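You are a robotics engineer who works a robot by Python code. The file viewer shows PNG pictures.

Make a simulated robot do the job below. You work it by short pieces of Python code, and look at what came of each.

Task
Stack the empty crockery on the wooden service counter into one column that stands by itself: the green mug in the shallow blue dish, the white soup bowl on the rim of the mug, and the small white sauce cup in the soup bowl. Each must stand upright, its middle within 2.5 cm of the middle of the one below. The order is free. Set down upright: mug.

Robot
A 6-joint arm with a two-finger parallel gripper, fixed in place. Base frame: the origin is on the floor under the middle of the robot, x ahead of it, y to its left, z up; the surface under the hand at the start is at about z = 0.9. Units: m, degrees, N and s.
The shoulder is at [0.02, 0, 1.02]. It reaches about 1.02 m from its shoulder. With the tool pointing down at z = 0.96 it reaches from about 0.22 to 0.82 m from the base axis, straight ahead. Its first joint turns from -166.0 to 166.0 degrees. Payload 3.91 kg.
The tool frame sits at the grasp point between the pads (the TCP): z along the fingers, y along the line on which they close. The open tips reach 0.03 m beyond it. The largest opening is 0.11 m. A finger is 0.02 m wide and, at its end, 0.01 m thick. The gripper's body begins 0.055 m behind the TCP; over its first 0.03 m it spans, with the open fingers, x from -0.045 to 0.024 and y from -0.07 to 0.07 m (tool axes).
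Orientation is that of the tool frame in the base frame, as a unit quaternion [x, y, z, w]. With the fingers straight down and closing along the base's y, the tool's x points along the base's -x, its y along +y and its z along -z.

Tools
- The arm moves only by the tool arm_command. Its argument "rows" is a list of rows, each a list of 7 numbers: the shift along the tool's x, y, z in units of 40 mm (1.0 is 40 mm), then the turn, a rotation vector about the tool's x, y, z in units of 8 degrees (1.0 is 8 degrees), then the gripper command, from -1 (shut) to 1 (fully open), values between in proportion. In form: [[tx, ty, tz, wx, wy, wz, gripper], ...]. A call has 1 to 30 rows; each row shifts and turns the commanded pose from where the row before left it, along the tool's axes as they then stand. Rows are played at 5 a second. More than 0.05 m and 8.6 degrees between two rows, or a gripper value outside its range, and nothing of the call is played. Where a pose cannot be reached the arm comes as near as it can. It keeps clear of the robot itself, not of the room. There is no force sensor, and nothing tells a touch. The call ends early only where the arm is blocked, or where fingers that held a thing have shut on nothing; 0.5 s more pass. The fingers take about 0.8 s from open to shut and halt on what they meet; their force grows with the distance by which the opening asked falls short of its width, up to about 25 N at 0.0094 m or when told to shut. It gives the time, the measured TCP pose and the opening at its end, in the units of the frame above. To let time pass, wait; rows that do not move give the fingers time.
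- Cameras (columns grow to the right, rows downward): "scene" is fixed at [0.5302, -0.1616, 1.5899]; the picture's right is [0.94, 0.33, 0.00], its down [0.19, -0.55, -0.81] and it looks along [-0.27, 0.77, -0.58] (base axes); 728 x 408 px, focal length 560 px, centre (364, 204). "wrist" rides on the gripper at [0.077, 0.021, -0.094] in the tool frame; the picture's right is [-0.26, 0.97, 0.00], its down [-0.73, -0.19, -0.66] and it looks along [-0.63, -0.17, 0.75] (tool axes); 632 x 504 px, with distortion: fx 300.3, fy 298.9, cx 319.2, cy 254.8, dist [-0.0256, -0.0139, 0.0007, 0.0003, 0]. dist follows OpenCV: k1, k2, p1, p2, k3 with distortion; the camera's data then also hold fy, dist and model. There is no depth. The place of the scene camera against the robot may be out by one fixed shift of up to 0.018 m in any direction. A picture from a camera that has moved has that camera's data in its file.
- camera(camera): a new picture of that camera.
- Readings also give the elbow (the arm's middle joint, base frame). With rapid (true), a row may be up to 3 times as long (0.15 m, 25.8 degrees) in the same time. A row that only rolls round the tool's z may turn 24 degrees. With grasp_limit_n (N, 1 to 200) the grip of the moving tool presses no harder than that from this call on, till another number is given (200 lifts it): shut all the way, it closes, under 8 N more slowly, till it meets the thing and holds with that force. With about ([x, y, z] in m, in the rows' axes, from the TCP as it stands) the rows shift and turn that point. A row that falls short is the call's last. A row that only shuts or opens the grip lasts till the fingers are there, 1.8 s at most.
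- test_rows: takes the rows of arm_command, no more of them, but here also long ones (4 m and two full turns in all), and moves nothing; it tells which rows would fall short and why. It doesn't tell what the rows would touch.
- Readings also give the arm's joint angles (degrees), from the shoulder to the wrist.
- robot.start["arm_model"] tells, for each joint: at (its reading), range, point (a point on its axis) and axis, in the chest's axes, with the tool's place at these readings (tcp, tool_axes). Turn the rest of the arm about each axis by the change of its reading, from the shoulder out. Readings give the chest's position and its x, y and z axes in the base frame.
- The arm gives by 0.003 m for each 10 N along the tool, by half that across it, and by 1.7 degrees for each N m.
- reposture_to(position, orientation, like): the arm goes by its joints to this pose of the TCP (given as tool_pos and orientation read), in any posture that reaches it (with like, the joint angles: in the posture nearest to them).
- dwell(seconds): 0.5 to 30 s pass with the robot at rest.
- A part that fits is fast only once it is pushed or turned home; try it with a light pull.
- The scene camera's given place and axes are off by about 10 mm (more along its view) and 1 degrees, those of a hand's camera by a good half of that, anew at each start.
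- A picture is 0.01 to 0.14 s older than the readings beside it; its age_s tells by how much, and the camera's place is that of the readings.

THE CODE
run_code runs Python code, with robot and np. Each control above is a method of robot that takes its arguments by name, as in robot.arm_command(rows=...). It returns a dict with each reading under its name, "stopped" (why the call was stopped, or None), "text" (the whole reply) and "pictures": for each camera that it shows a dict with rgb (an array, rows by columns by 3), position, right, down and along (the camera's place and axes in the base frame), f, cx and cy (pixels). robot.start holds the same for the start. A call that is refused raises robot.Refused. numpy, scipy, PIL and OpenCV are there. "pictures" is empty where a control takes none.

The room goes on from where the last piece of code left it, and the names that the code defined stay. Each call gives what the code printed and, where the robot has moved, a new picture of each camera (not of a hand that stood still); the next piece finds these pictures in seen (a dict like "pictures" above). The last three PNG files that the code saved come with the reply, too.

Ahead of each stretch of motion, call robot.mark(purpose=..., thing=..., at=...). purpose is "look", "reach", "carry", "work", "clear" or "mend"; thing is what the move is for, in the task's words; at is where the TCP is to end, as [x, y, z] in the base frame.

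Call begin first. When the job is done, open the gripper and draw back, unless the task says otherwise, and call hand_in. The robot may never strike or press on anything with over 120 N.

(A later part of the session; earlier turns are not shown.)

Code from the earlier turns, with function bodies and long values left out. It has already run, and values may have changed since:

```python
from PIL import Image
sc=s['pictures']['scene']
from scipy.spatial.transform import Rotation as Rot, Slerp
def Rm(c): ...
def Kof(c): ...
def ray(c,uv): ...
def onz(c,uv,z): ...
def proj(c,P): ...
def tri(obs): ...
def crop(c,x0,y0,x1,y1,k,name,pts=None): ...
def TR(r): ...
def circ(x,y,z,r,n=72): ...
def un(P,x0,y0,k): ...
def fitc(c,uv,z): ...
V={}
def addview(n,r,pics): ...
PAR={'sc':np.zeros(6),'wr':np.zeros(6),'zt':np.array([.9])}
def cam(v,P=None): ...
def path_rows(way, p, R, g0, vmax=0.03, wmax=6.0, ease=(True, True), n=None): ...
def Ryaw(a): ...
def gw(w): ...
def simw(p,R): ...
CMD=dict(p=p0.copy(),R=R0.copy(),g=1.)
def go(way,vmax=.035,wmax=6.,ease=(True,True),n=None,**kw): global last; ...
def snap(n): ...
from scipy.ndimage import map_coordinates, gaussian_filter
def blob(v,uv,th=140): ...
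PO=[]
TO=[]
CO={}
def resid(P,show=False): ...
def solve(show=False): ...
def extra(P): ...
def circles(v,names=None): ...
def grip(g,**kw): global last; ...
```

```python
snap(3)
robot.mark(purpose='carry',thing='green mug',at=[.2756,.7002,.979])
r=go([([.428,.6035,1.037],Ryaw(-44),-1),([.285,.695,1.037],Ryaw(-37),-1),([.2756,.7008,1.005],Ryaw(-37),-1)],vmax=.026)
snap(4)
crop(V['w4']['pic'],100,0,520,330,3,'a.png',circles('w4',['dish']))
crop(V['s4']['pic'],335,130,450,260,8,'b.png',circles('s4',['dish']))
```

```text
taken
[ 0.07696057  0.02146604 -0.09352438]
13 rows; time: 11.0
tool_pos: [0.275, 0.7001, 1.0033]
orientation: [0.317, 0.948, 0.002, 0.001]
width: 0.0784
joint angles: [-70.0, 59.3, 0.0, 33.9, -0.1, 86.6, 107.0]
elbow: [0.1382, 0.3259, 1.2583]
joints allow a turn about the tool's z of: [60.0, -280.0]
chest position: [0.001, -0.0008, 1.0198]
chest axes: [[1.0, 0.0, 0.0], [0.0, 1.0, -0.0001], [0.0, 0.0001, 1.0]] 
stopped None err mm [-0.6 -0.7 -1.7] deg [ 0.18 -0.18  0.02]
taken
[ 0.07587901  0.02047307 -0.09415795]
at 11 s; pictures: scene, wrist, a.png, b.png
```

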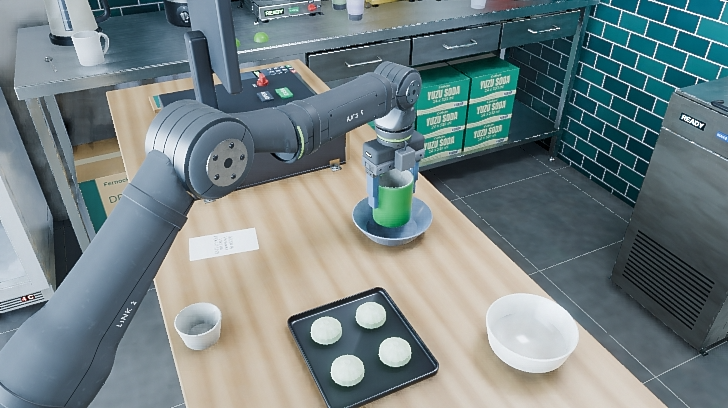

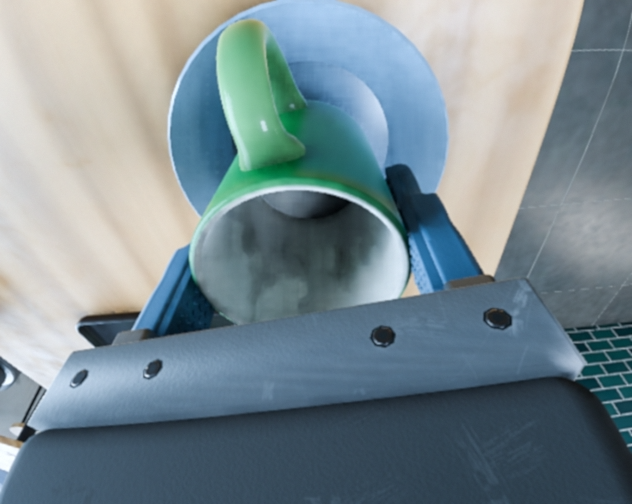

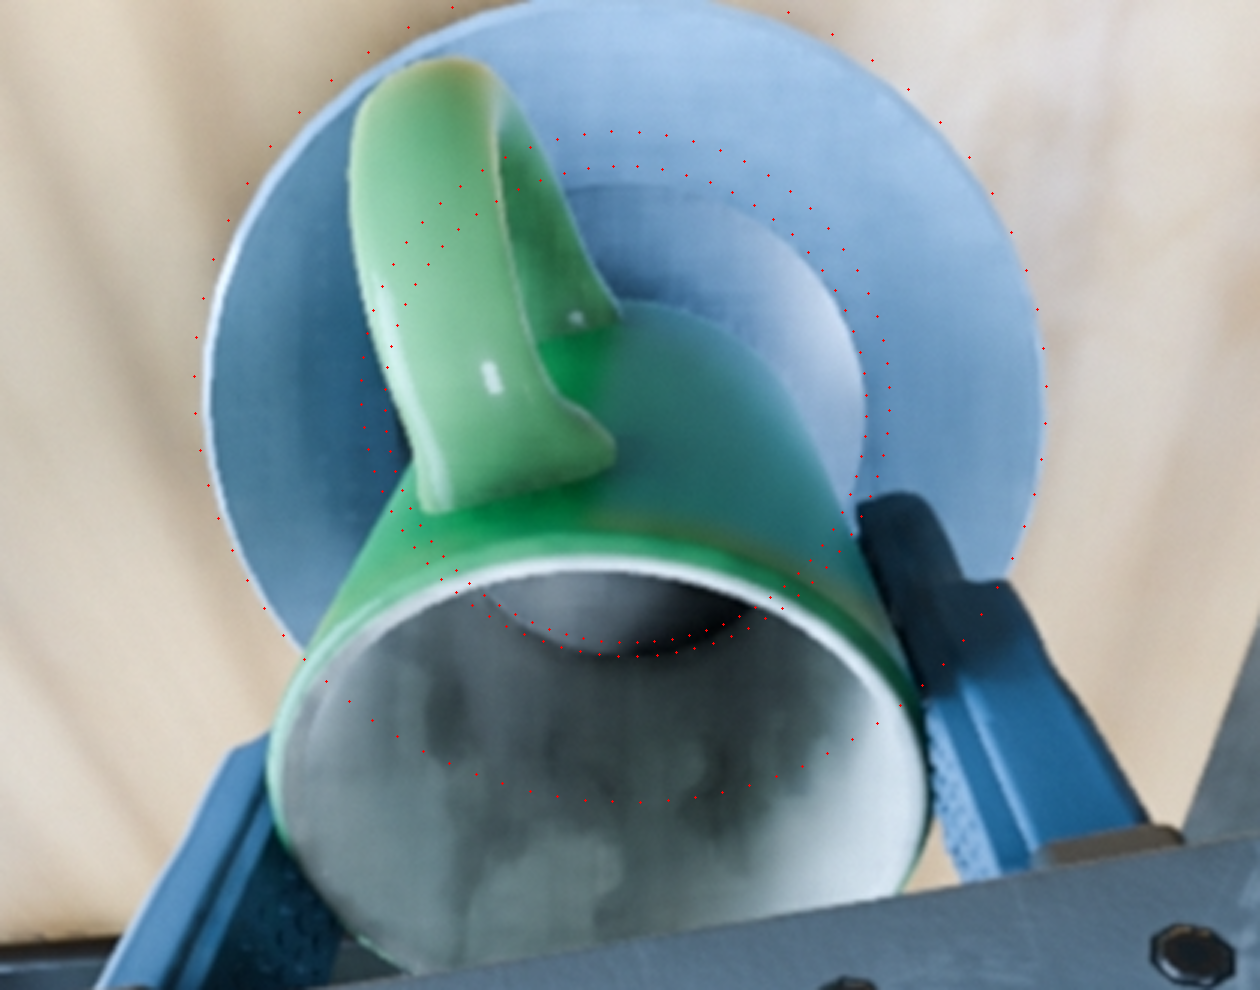

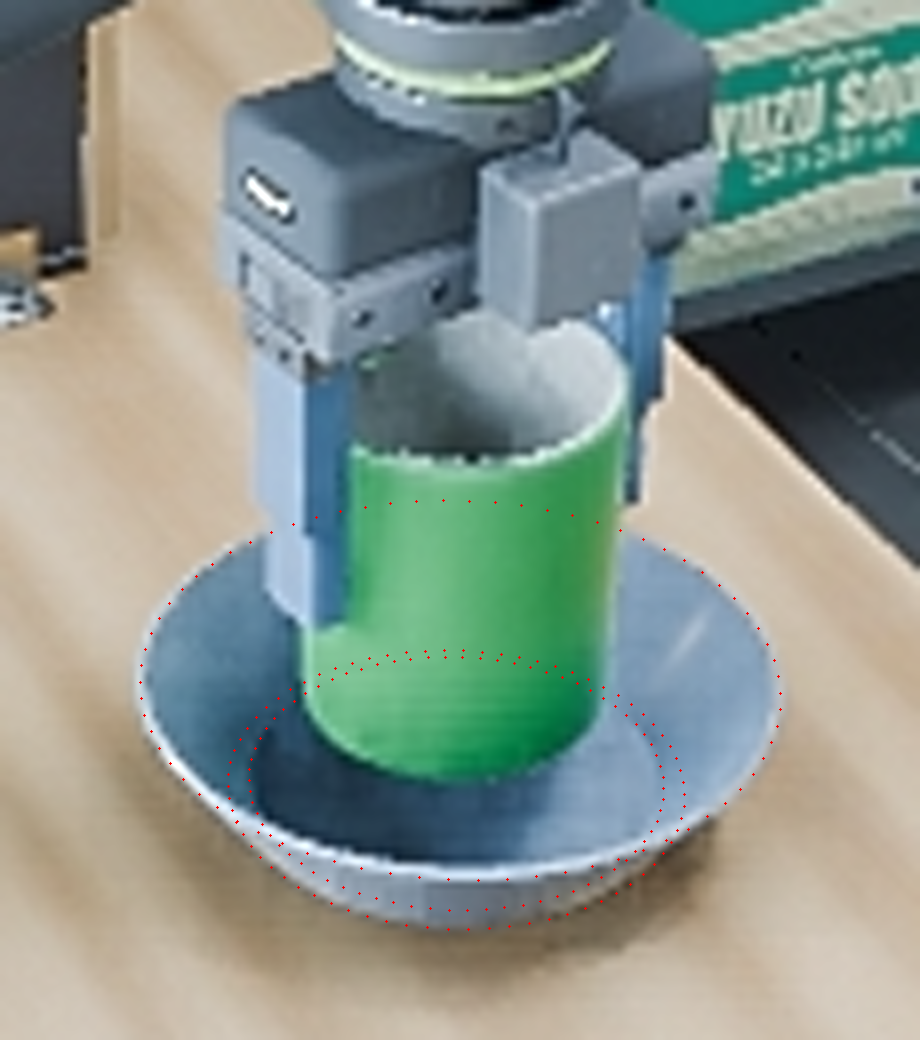

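```python
CO[('w4','dish.rim')]=(un([(300,650),(245,560),(212,470),(202,380),(218,275),(275,165),(350,87),(450,25),(760,13),(860,62),(950,143),(1010,240),(1042,350),(1044,440),(1028,520)],100,0,3),1.5)
CO[('w4','dish.floor')]=(un([(580,187),(650,184),(730,206),(800,258),(848,330),(865,410),(858,485)],100,0,3),1.5)
solve()
print(V['w4']['pic']['position']-V['w4']['R']@[.077,.021,-.094],V['w3']['pic']['position']-V['w3']['R']@[.077,.021,-.094])
crop(V['w4']['pic'],100,0,520,330,3,'a.png',circles('w4',['dish']))
crop(V['w3']['pic'],100,0,520,330,3,'b.png',circles('w3',['mug']))
```

```text
cost 32.18656998594125
sc [-0.0147 -0.0047 -0.0051 -0.005  -0.0032 -0.001 ] +- [0.0029 0.0035 0.0014 0.0037 0.0029 0.0015]
wr [ 0.0052  0.0027  0.0011  0.0019 -0.0084  0.0002] +- [0.0005 0.0008 0.0009 0.0022 0.0018 0.0019]
zt [0.8997] +- [0.0014]
zb [0.9136] +- [0.0013]
tip [0.0096 0.0301] +- [0.0003 0.001 ]
dish [0.277  0.6994] +- [0.0004 0.0005]
dish.rim [0.9337 0.0792] +- [0.0014 0.0003]
mug [0.4307 0.6017] +- [0.0004 0.0005]
mug.rim [0.9946 0.0394] +- [0.0013 0.0002]
mug.base [0.9009 0.0369] +- [0.0016 0.0005]
bowl [0.5642 0.4678] +- [0.0006 0.0006]
bowl.rim [0.9592 0.0679] +- [0.0014 0.0005]
cup [0.0696 0.3284] +- [0.0007 0.0007]
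cup.rim [0.9391 0.0359] +- [0.0013 0.0003]
cup.base [0.9006 0.0293] +- [0.0017 0.0009]
dish.floor [0.9034 0.0517] +- [0.0017 0.0003]
dish.base [0.9007 0.0569] +- [0.0017 0.0022]
bowl.knee [0.9223 0.059 ] +- [0.0019 0.0008]
[0.27557805 0.69900427 1.00345631] [0.43065152 0.60130787 0.97482397]
at 11 s; pictures: a.png, b.png
```

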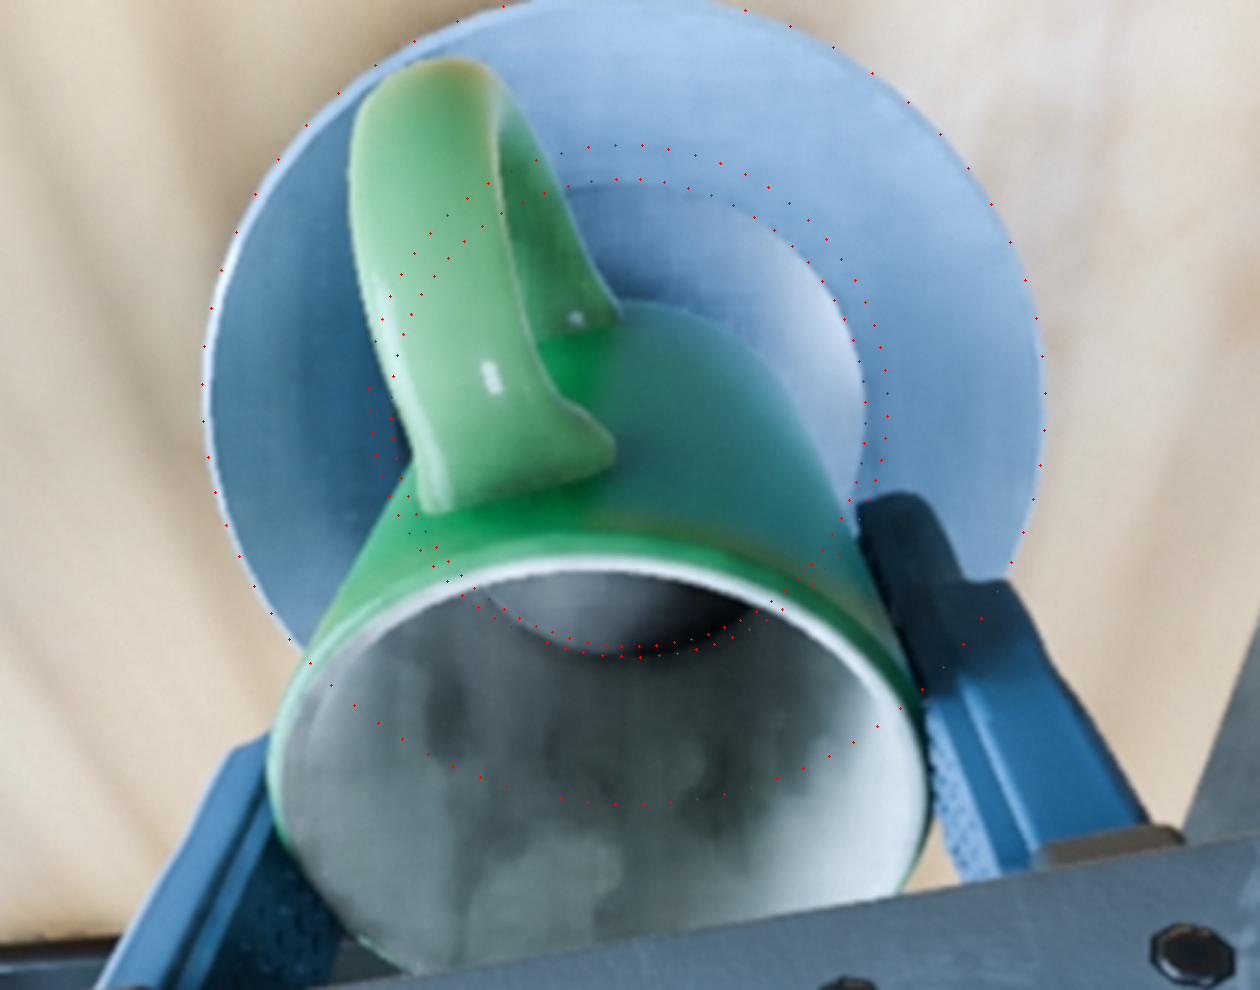

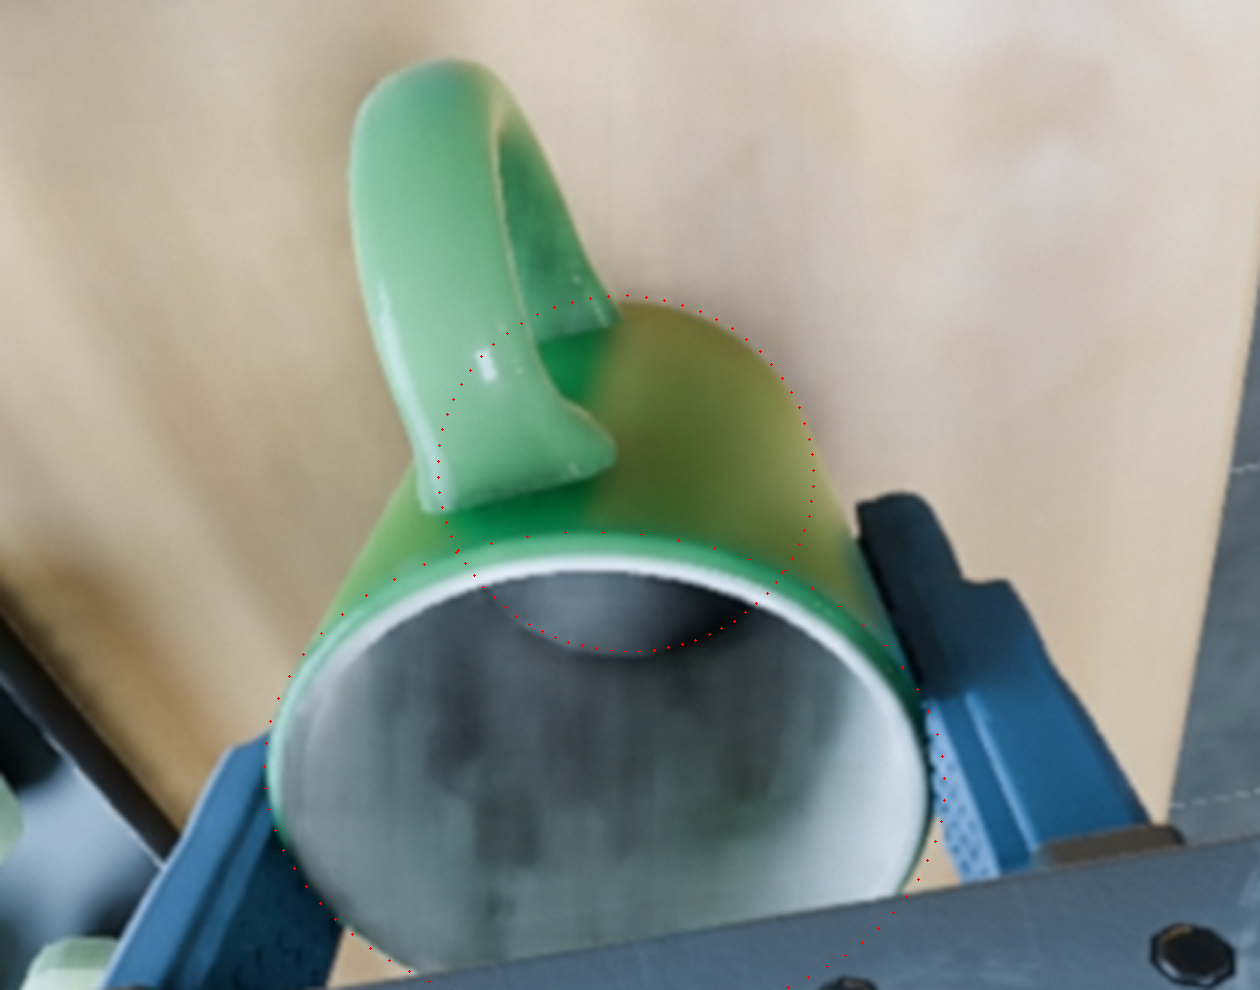

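```python
r=go([([.2775,.7000,.978],Ryaw(-37),-1)],vmax=.01)
snap(5)
print(V['w5']['pic']['position']-V['w5']['R']@[.077,.021,-.094])
crop(V['w5']['pic'],100,0,520,330,3,'a.png',circles('w5',['dish']))
crop(V['s5']['pic'],335,130,450,260,8,'b.png',circles('s5',['dish']))
```

```text
5 rows; time: 12.5
tool_pos: [0.2777, 0.7007, 0.9787]
orientation: [0.317, 0.948, 0.0, 0.001]
width: 0.0784
joint angles: [-69.9, 60.5, 0.0, 35.2, -0.1, 84.3, 106.8]
elbow: [0.142, 0.3278, 1.2529]
joints allow a turn about the tool's z of: [60.0, -280.0]
chest position: [0.001, -0.0008, 1.0198]
chest axes: [[1.0, 0.0, 0.0], [0.0, 1.0, -0.0001], [0.0, 0.0001, 1.0]] 
stopped None err mm [0.2 0.7 0.7] deg [-0.04 -0.11  0.02]
taken
[ 0.07746123  0.02021191 -0.09343435]
[0.27685857 0.7003475  0.97813297]
at 12 s; pictures: scene, wrist, a.png, b.png
```

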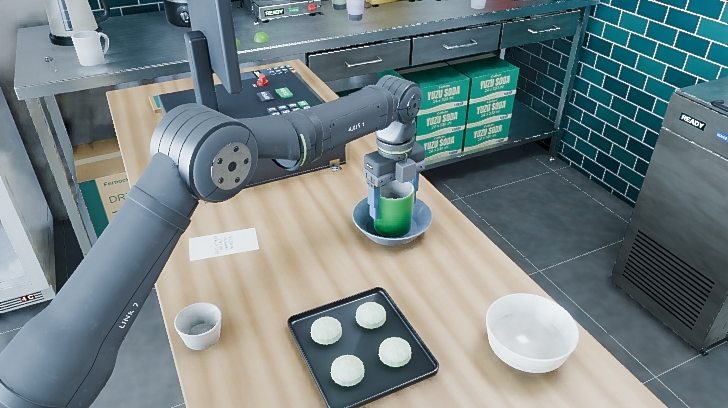

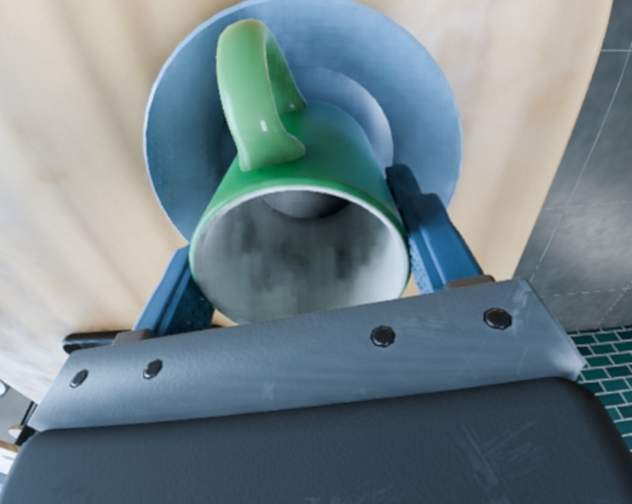

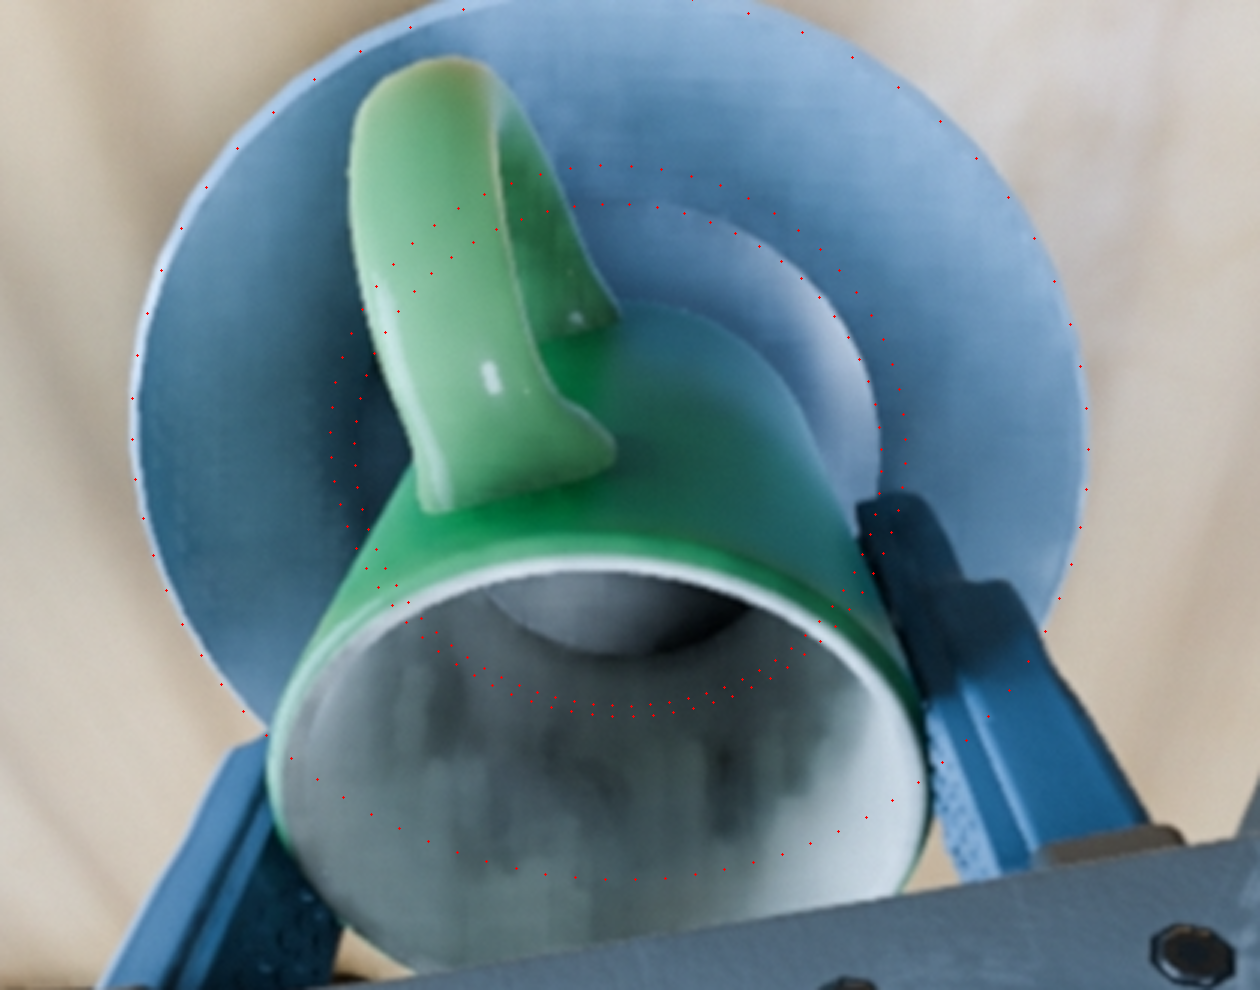

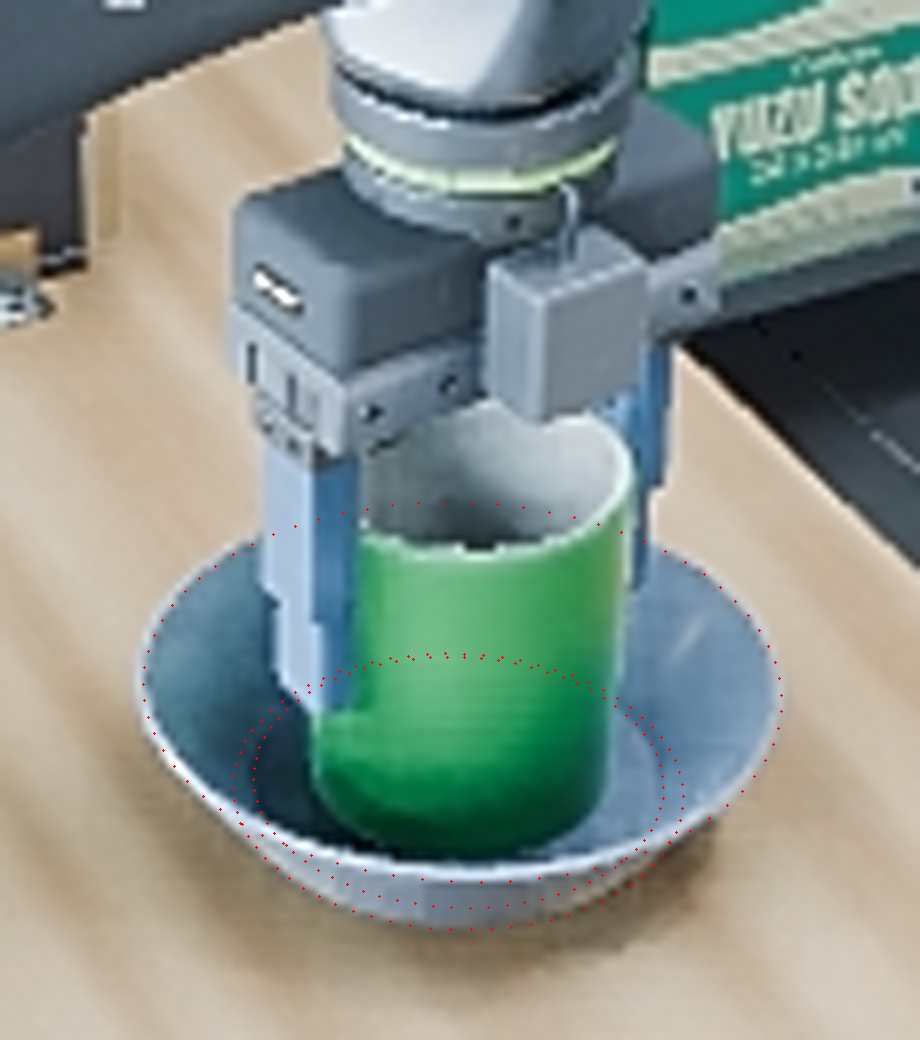

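```python
robot.mark(purpose='clear',thing='green mug',at=[.2775,.70,1.06])
r=grip(gw(.106)); snap(6)
def Rb(yaw,t=13.5): return Ryaw(yaw)@Rot.from_euler('x',-t,degrees=True).as_matrix()
def uvec(yaw): return np.array([-np.sin(np.radians(yaw)),np.cos(np.radians(yaw)),0])
print(r['width'])
if r['width']>.1:
    r=go([([.2775,.70,1.058],Ryaw(-37),gw(.106))],vmax=.03,ease=(True,False))
    snap(7)
    G=np.r_[PAR['bowl'],.959]-.066*uvec(-42); RG=Rb(-42)
    robot.mark(purpose='reach',thing='white soup bowl',at=G.round(4).tolist())
    r=go([([.35,.625,1.07],Rb(-38.5,4),gw(.095)),(G-RG[:,2]*.095+[-.012,.012,0],RG,gw(.05)),(G-RG[:,2]*.065,RG,gw(.045))])
    snap(8)
    crop(V['w7']['pic'],130,0,500,300,3,'a.png',circles('w7',['dish']))
    crop(V['w8']['pic'],230,0,632,330,3,'b.png',circles('w8',['bowl']))
```

```text
time: 13.2
tool_pos: [0.2772, 0.7008, 0.9771]
orientation: [0.317, 0.948, -0.001, 0.001]
width: 0.1063
joint angles: [-69.9, 60.6, 0.0, 35.2, -0.1, 84.3, 106.9]
elbow: [0.1402, 0.3321, 1.2525]
joints allow a turn about the tool's z of: [60.0, -280.0]
chest position: [0.001, -0.0009, 1.0198]
chest axes: [[1.0, 0.0, 0.0], [0.0, 1.0, 0.0], [0.0, 0.0, 1.0]] None
taken
[ 0.07729795  0.02023273 -0.09522166]
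0.1063
4 rows; time: 14.4
tool_pos: [0.2764, 0.7014, 1.0567]
orientation: [0.317, 0.948, -0.001, 0.001]
width: 0.1063
joint angles: [-69.9, 59.0, 0.0, 26.7, -0.1, 94.4, 106.8]
elbow: [0.1397, 0.326, 1.2626]
joints allow a turn about the tool's z of: [60.0, -280.0]
chest position: [0.001, -0.0008, 1.0198]
chest axes: [[1.0, 0.0, 0.0], [0.0, 1.0, -0.0001], [0.0, 0.0001, 1.0]] 
stopped None err mm [-1.1  1.4 -1.3] deg [-0.15 -0.07  0.02]
taken
[ 0.07506058  0.02041812 -0.09431622]
14 rows; time: 17.7
tool_pos: [0.5092, 0.4065, 1.0208]
orientation: [0.355, 0.928, 0.107, 0.043]
width: 0.0463
joint angles: [-39.1, 35.7, 0.0, 73.2, 2.2, 58.0, 80.1]
elbow: [0.1889, 0.1377, 1.3785]
joints allow a turn about the tool's z of: [90.0, -250.0]
chest position: [0.001, -0.0009, 1.0198]
chest axes: [[1.0, 0.0, 0.0], [0.0, 1.0, 0.0], [0.0, 0.0, 1.0]] 
stopped None err mm [-0.7 -1.  -1.4] deg [-0.34  0.01  0.11]
taken
[ 0.07698973  0.02172694 -0.09504631]
at 18 s; pictures: scene, wrist, a.png, b.png
```

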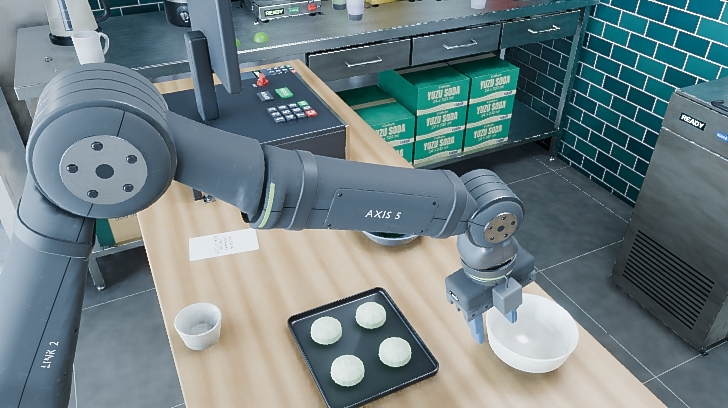

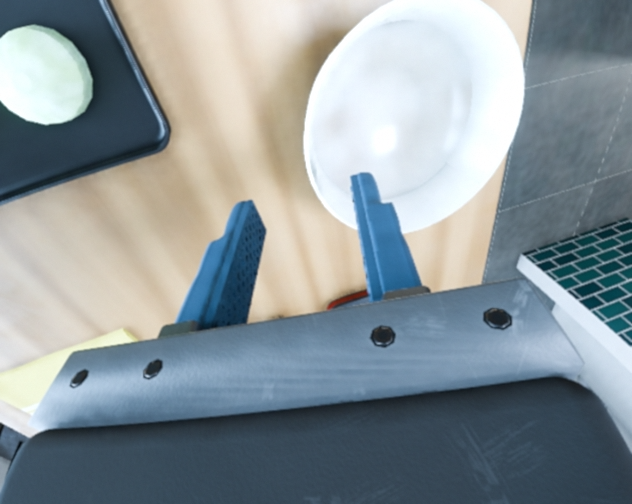

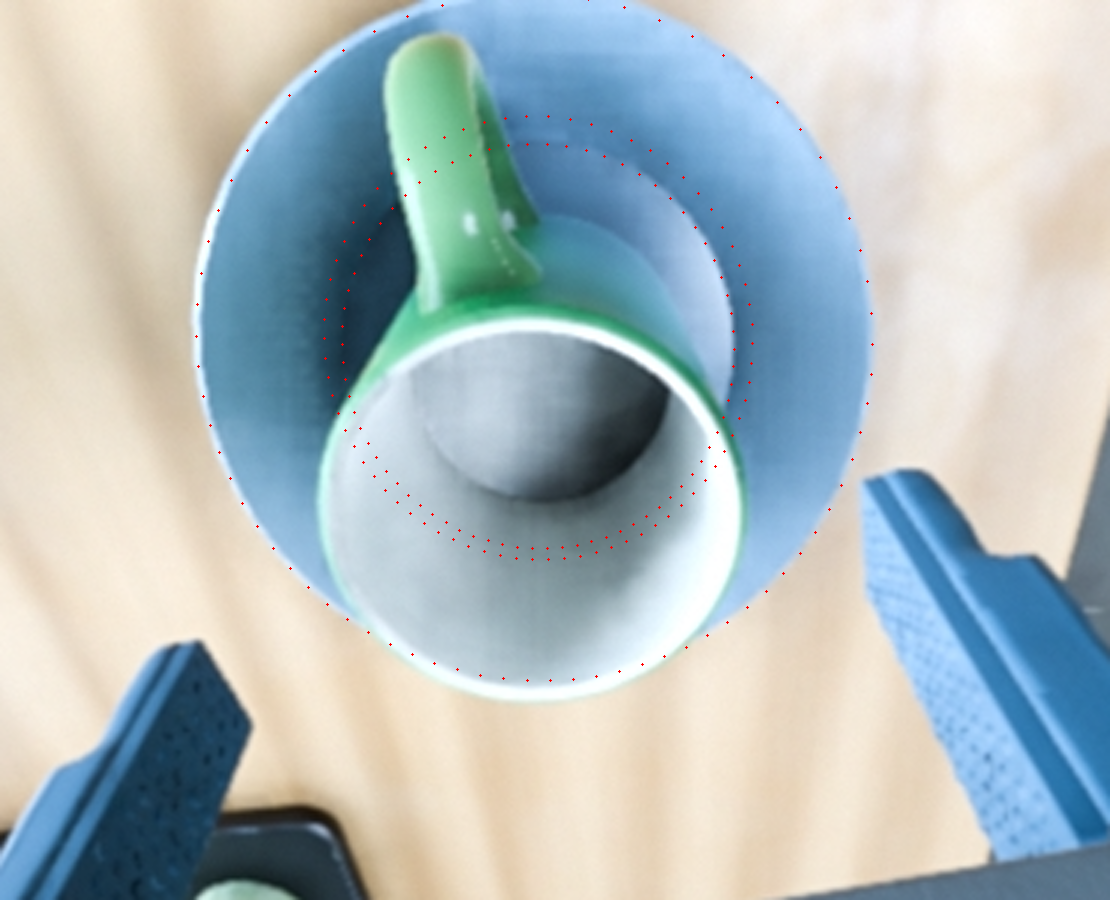

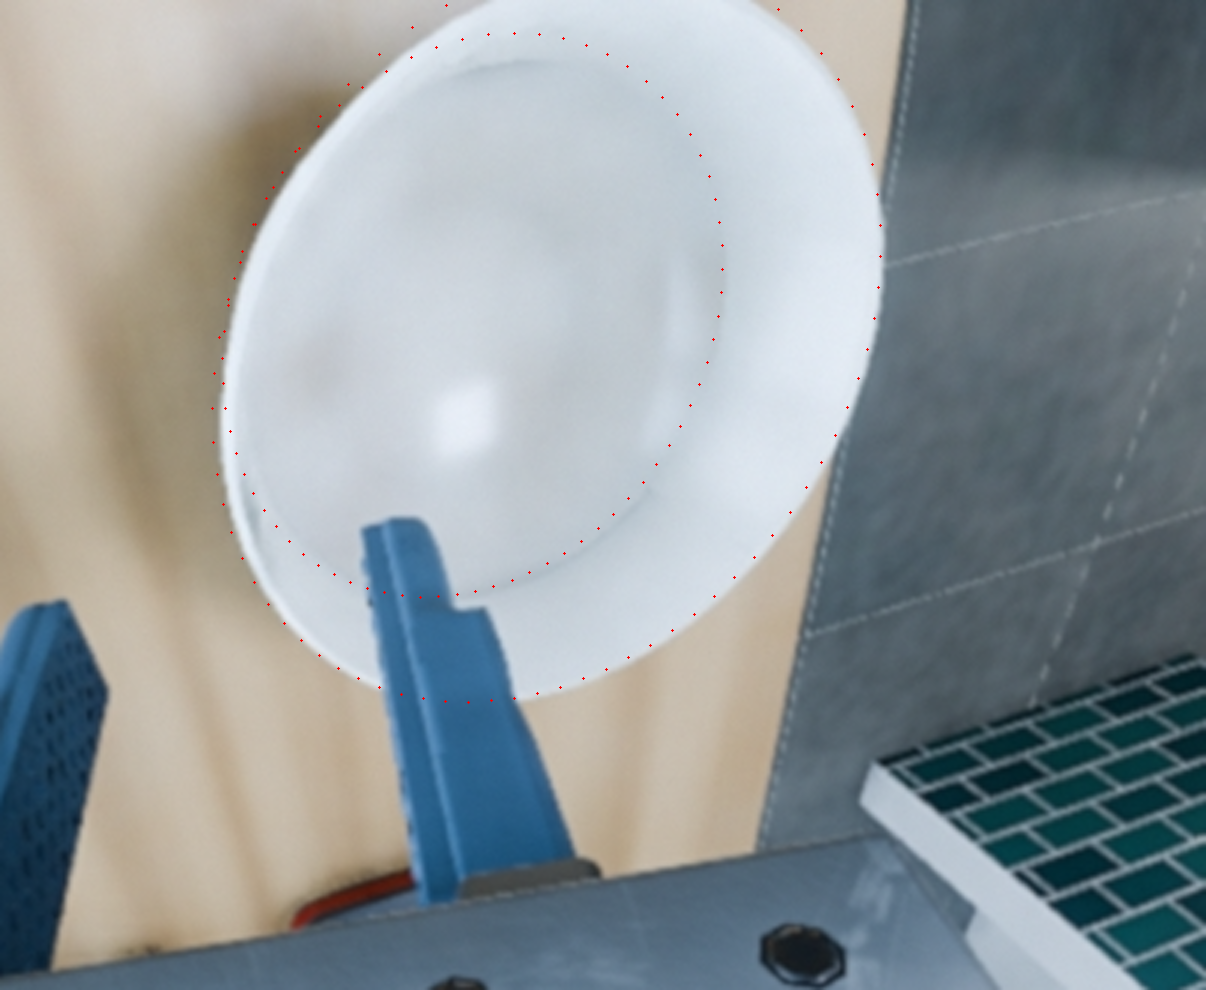

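```python
CO[('w8','bowl.rim')]=(un([(470,5),(400,52),(330,122),(270,210),(235,305),(219,420),(232,520),(272,605),(335,668),(560,692),(650,652),(740,578),(810,485),(860,380),(884,260),(868,150),(825,65),(770,10)],230,0,3),1.5)
CO[('w8','bowl.inknee')]=(un([(450,78),(490,66),(535,62),(580,555),(620,525),(650,490),(258,530),(250,495)],230,0,3),2)
CO[('s0','bowl.inknee')]=(un([(280,372),(320,354),(360,344)],475,280,10),1)
PAR['bowl.inknee']=np.array([.924,.055])
CO[('w7','mug2.rim')]=(un([(318,500),(335,425),(385,360),(455,318),(530,304),(610,320),(680,362),(730,425),(747,500),(735,575),(685,648),(610,690),(530,702),(450,688),(380,645),(335,580)],130,0,3),1.5)
CO[('s5','mug2.rim')]=(un([(637,480),(620,515),(570,548),(490,561),(420,553),(370,532),(610,428)],335,130,8),1)
PAR['mug2']=np.array([.277,.7]);PAR['mug2.rim']=np.array([.999,.0394])
def extra(P): return [(P[k][0]-P['zt'][0]-.001)/.001 for k in('mug.base','cup.base','dish.base')]+[(P['mug2.rim'][1]-P['mug.rim'][1])/.0002]
solve()
crop(V['w8']['pic'],230,0,632,330,3,'b.png',circles('w8',['bowl']))
im=V['w8']['pic']['rgb'][0:240,295:535].astype(float)
im=np.clip((gaussian_filter(im,(1,1,0))-175)*4,0,255).astype(np.uint8)
Image.fromarray(im).resize((960,960),Image.BICUBIC).save('a.png')
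print(V['w8']['pic']['position']-V['w8']['R']@[.077,.021,-.094],CMD['p'])
```

```text
cost 49.759776974927505
sc [-0.014  -0.0037 -0.0061 -0.0064 -0.0026 -0.001 ] +- [0.0028 0.0033 0.0013 0.0035 0.0028 0.0013]
wr [ 0.005   0.0027  0.0004  0.0037 -0.0092  0.0013] +- [0.0005 0.0008 0.0009 0.0019 0.0017 0.0017]
zt [0.9004] +- [0.0014]
zb [0.9143] +- [0.0011]
tip [0.0097 0.0298] +- [0.0003 0.0009]
dish [0.2768 0.6994] +- [0.0004 0.0005]
dish.rim [0.9341 0.0793] +- [0.0013 0.0003]
mug [0.4307 0.6017] +- [0.0004 0.0005]
mug.rim [0.995  0.0395] +- [0.0012 0.0002]
mug.base [0.9014 0.0368] +- [0.0015 0.0005]
bowl [0.5654 0.4672] +- [0.0005 0.0004]
bowl.rim [0.9595 0.068 ] +- [0.001  0.0003]
cup [0.0699 0.3281] +- [0.0006 0.0006]
cup.rim [0.9397 0.0359] +- [0.0012 0.0003]
cup.base [0.9012 0.0293] +- [0.0016 0.0009]
dish.floor [0.9037 0.0518] +- [0.0016 0.0003]
dish.base [0.9014 0.057 ] +- [0.0017 0.0022]
bowl.knee [0.9221 0.059 ] +- [0.0018 0.0009]
bowl.inknee [0.9274 0.0564] +- [0.0017 0.0006]
mug2 [0.2776 0.7002] +- [0.0005 0.0005]
mug2.rim [0.9982 0.0395] +- [0.0013 0.0002]
[0.50951677 0.40684456 1.02198501] [0.50991238 0.40750839 1.02220404]
at 18 s; pictures: b.png, a.png
```

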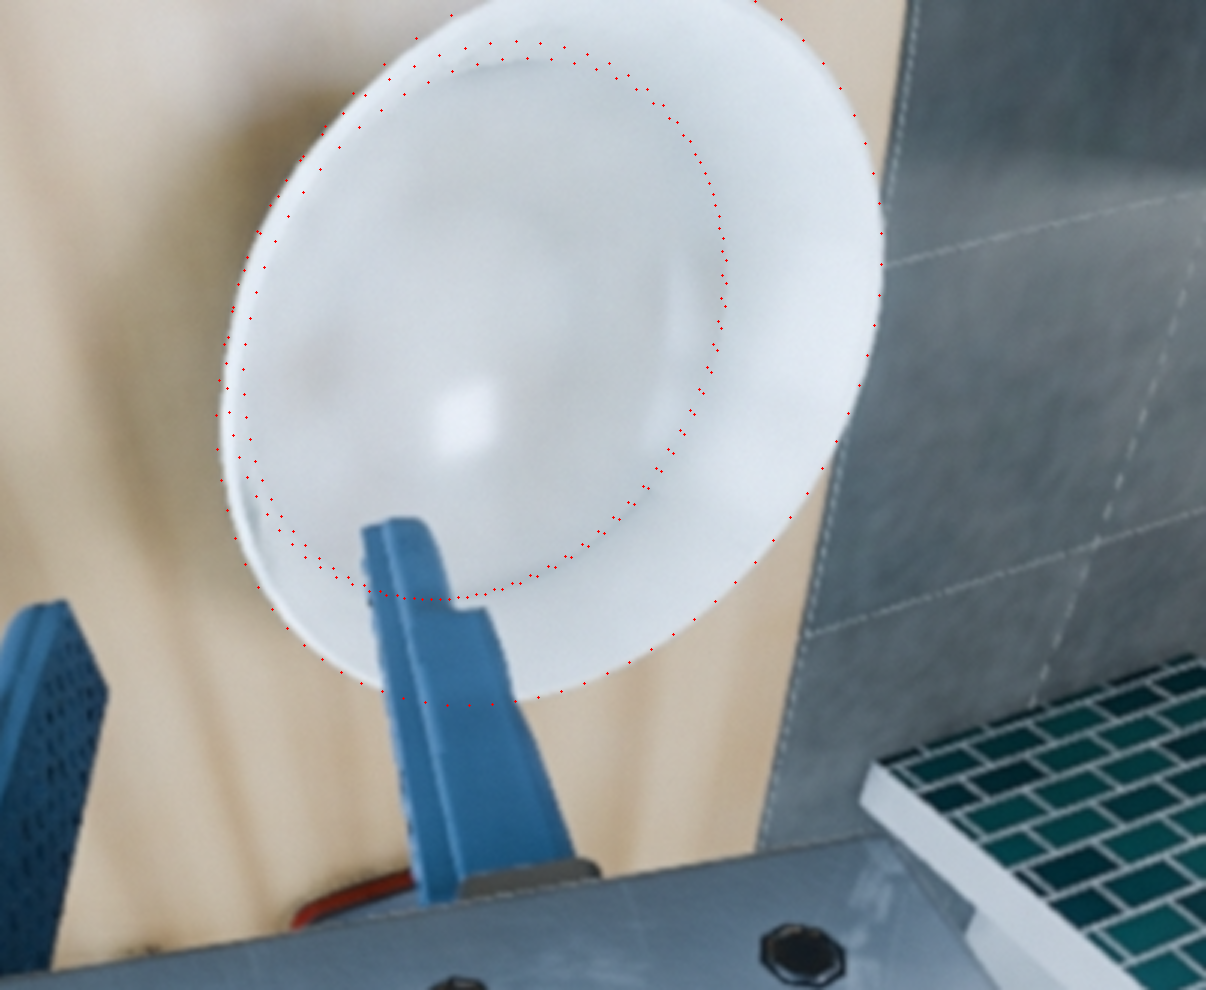

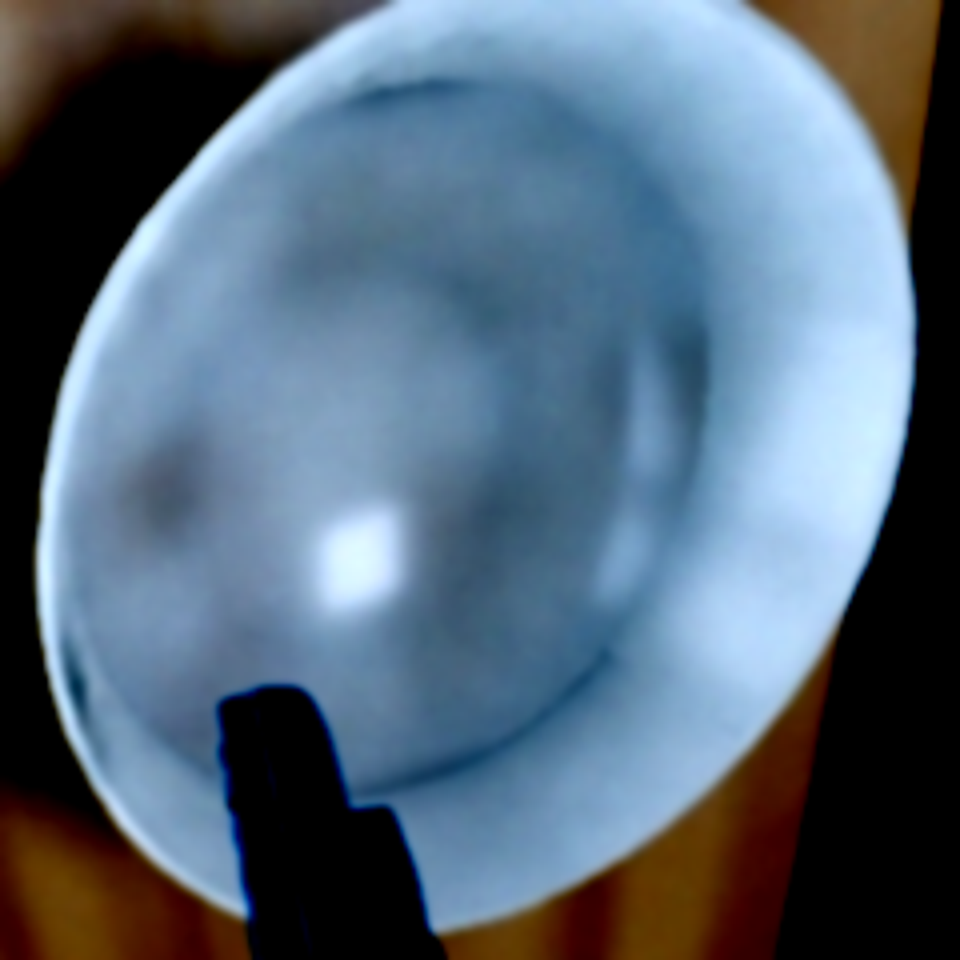

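```python
G=np.r_[PAR['bowl'],.9595]-.066*uvec(-42)-RG[:,2]*.003+[.0003,.0005,0]
r=go([(G,RG,gw(.028))],vmax=.02)
snap(9)
r=grip(-1)
snap(10)
crop(V['w9']['pic'],230,0,632,330,3,'a.png',circles('w9',['bowl']))
crop(V['w10']['pic'],230,0,632,330,3,'b.png',circles('w10',['bowl']))
crop(V['s10']['pic'],455,260,595,385,8,'c.png',circles('s10',['bowl']))
```

```text
6 rows; time: 19.3
tool_pos: [0.5201, 0.4176, 0.9621]
orientation: [0.355, 0.928, 0.107, 0.043]
width: 0.0291
joint angles: [-39.3, 41.3, 0.0, 73.2, 2.3, 52.4, 80.0]
elbow: [0.2171, 0.1648, 1.3553]
joints allow a turn about the tool's z of: [90.0, -250.0]
chest position: [0.001, -0.0009, 1.0198]
chest axes: [[1.0, 0.0, 0.0], [0.0, 1.0, 0.0], [0.0, 0.0, 1.0]] 
stopped None err mm [-1.  -0.6 -0.3] deg [-0.34  0.01  0.11]
taken
[ 0.07665711  0.02246784 -0.09394612]
time: 20.1
tool_pos: [0.5202, 0.4176, 0.9624]
orientation: [0.355, 0.928, 0.107, 0.042]
width: 0.0035
joint angles: [-39.2, 41.3, 0.0, 73.2, 2.4, 52.4, 80.0]
elbow: [0.2192, 0.1626, 1.3547]
joints allow a turn about the tool's z of: [90.0, -250.0]
chest position: [0.001, -0.0009, 1.0198]
chest axes: [[1.0, 0.0, 0.0], [0.0, 1.0, 0.0], [0.0, 0.0, 1.0]] None
taken
[ 0.07669467  0.02240008 -0.0939185 ]
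at 20 s; pictures: scene, wrist, a.png, b.png, c.png
```

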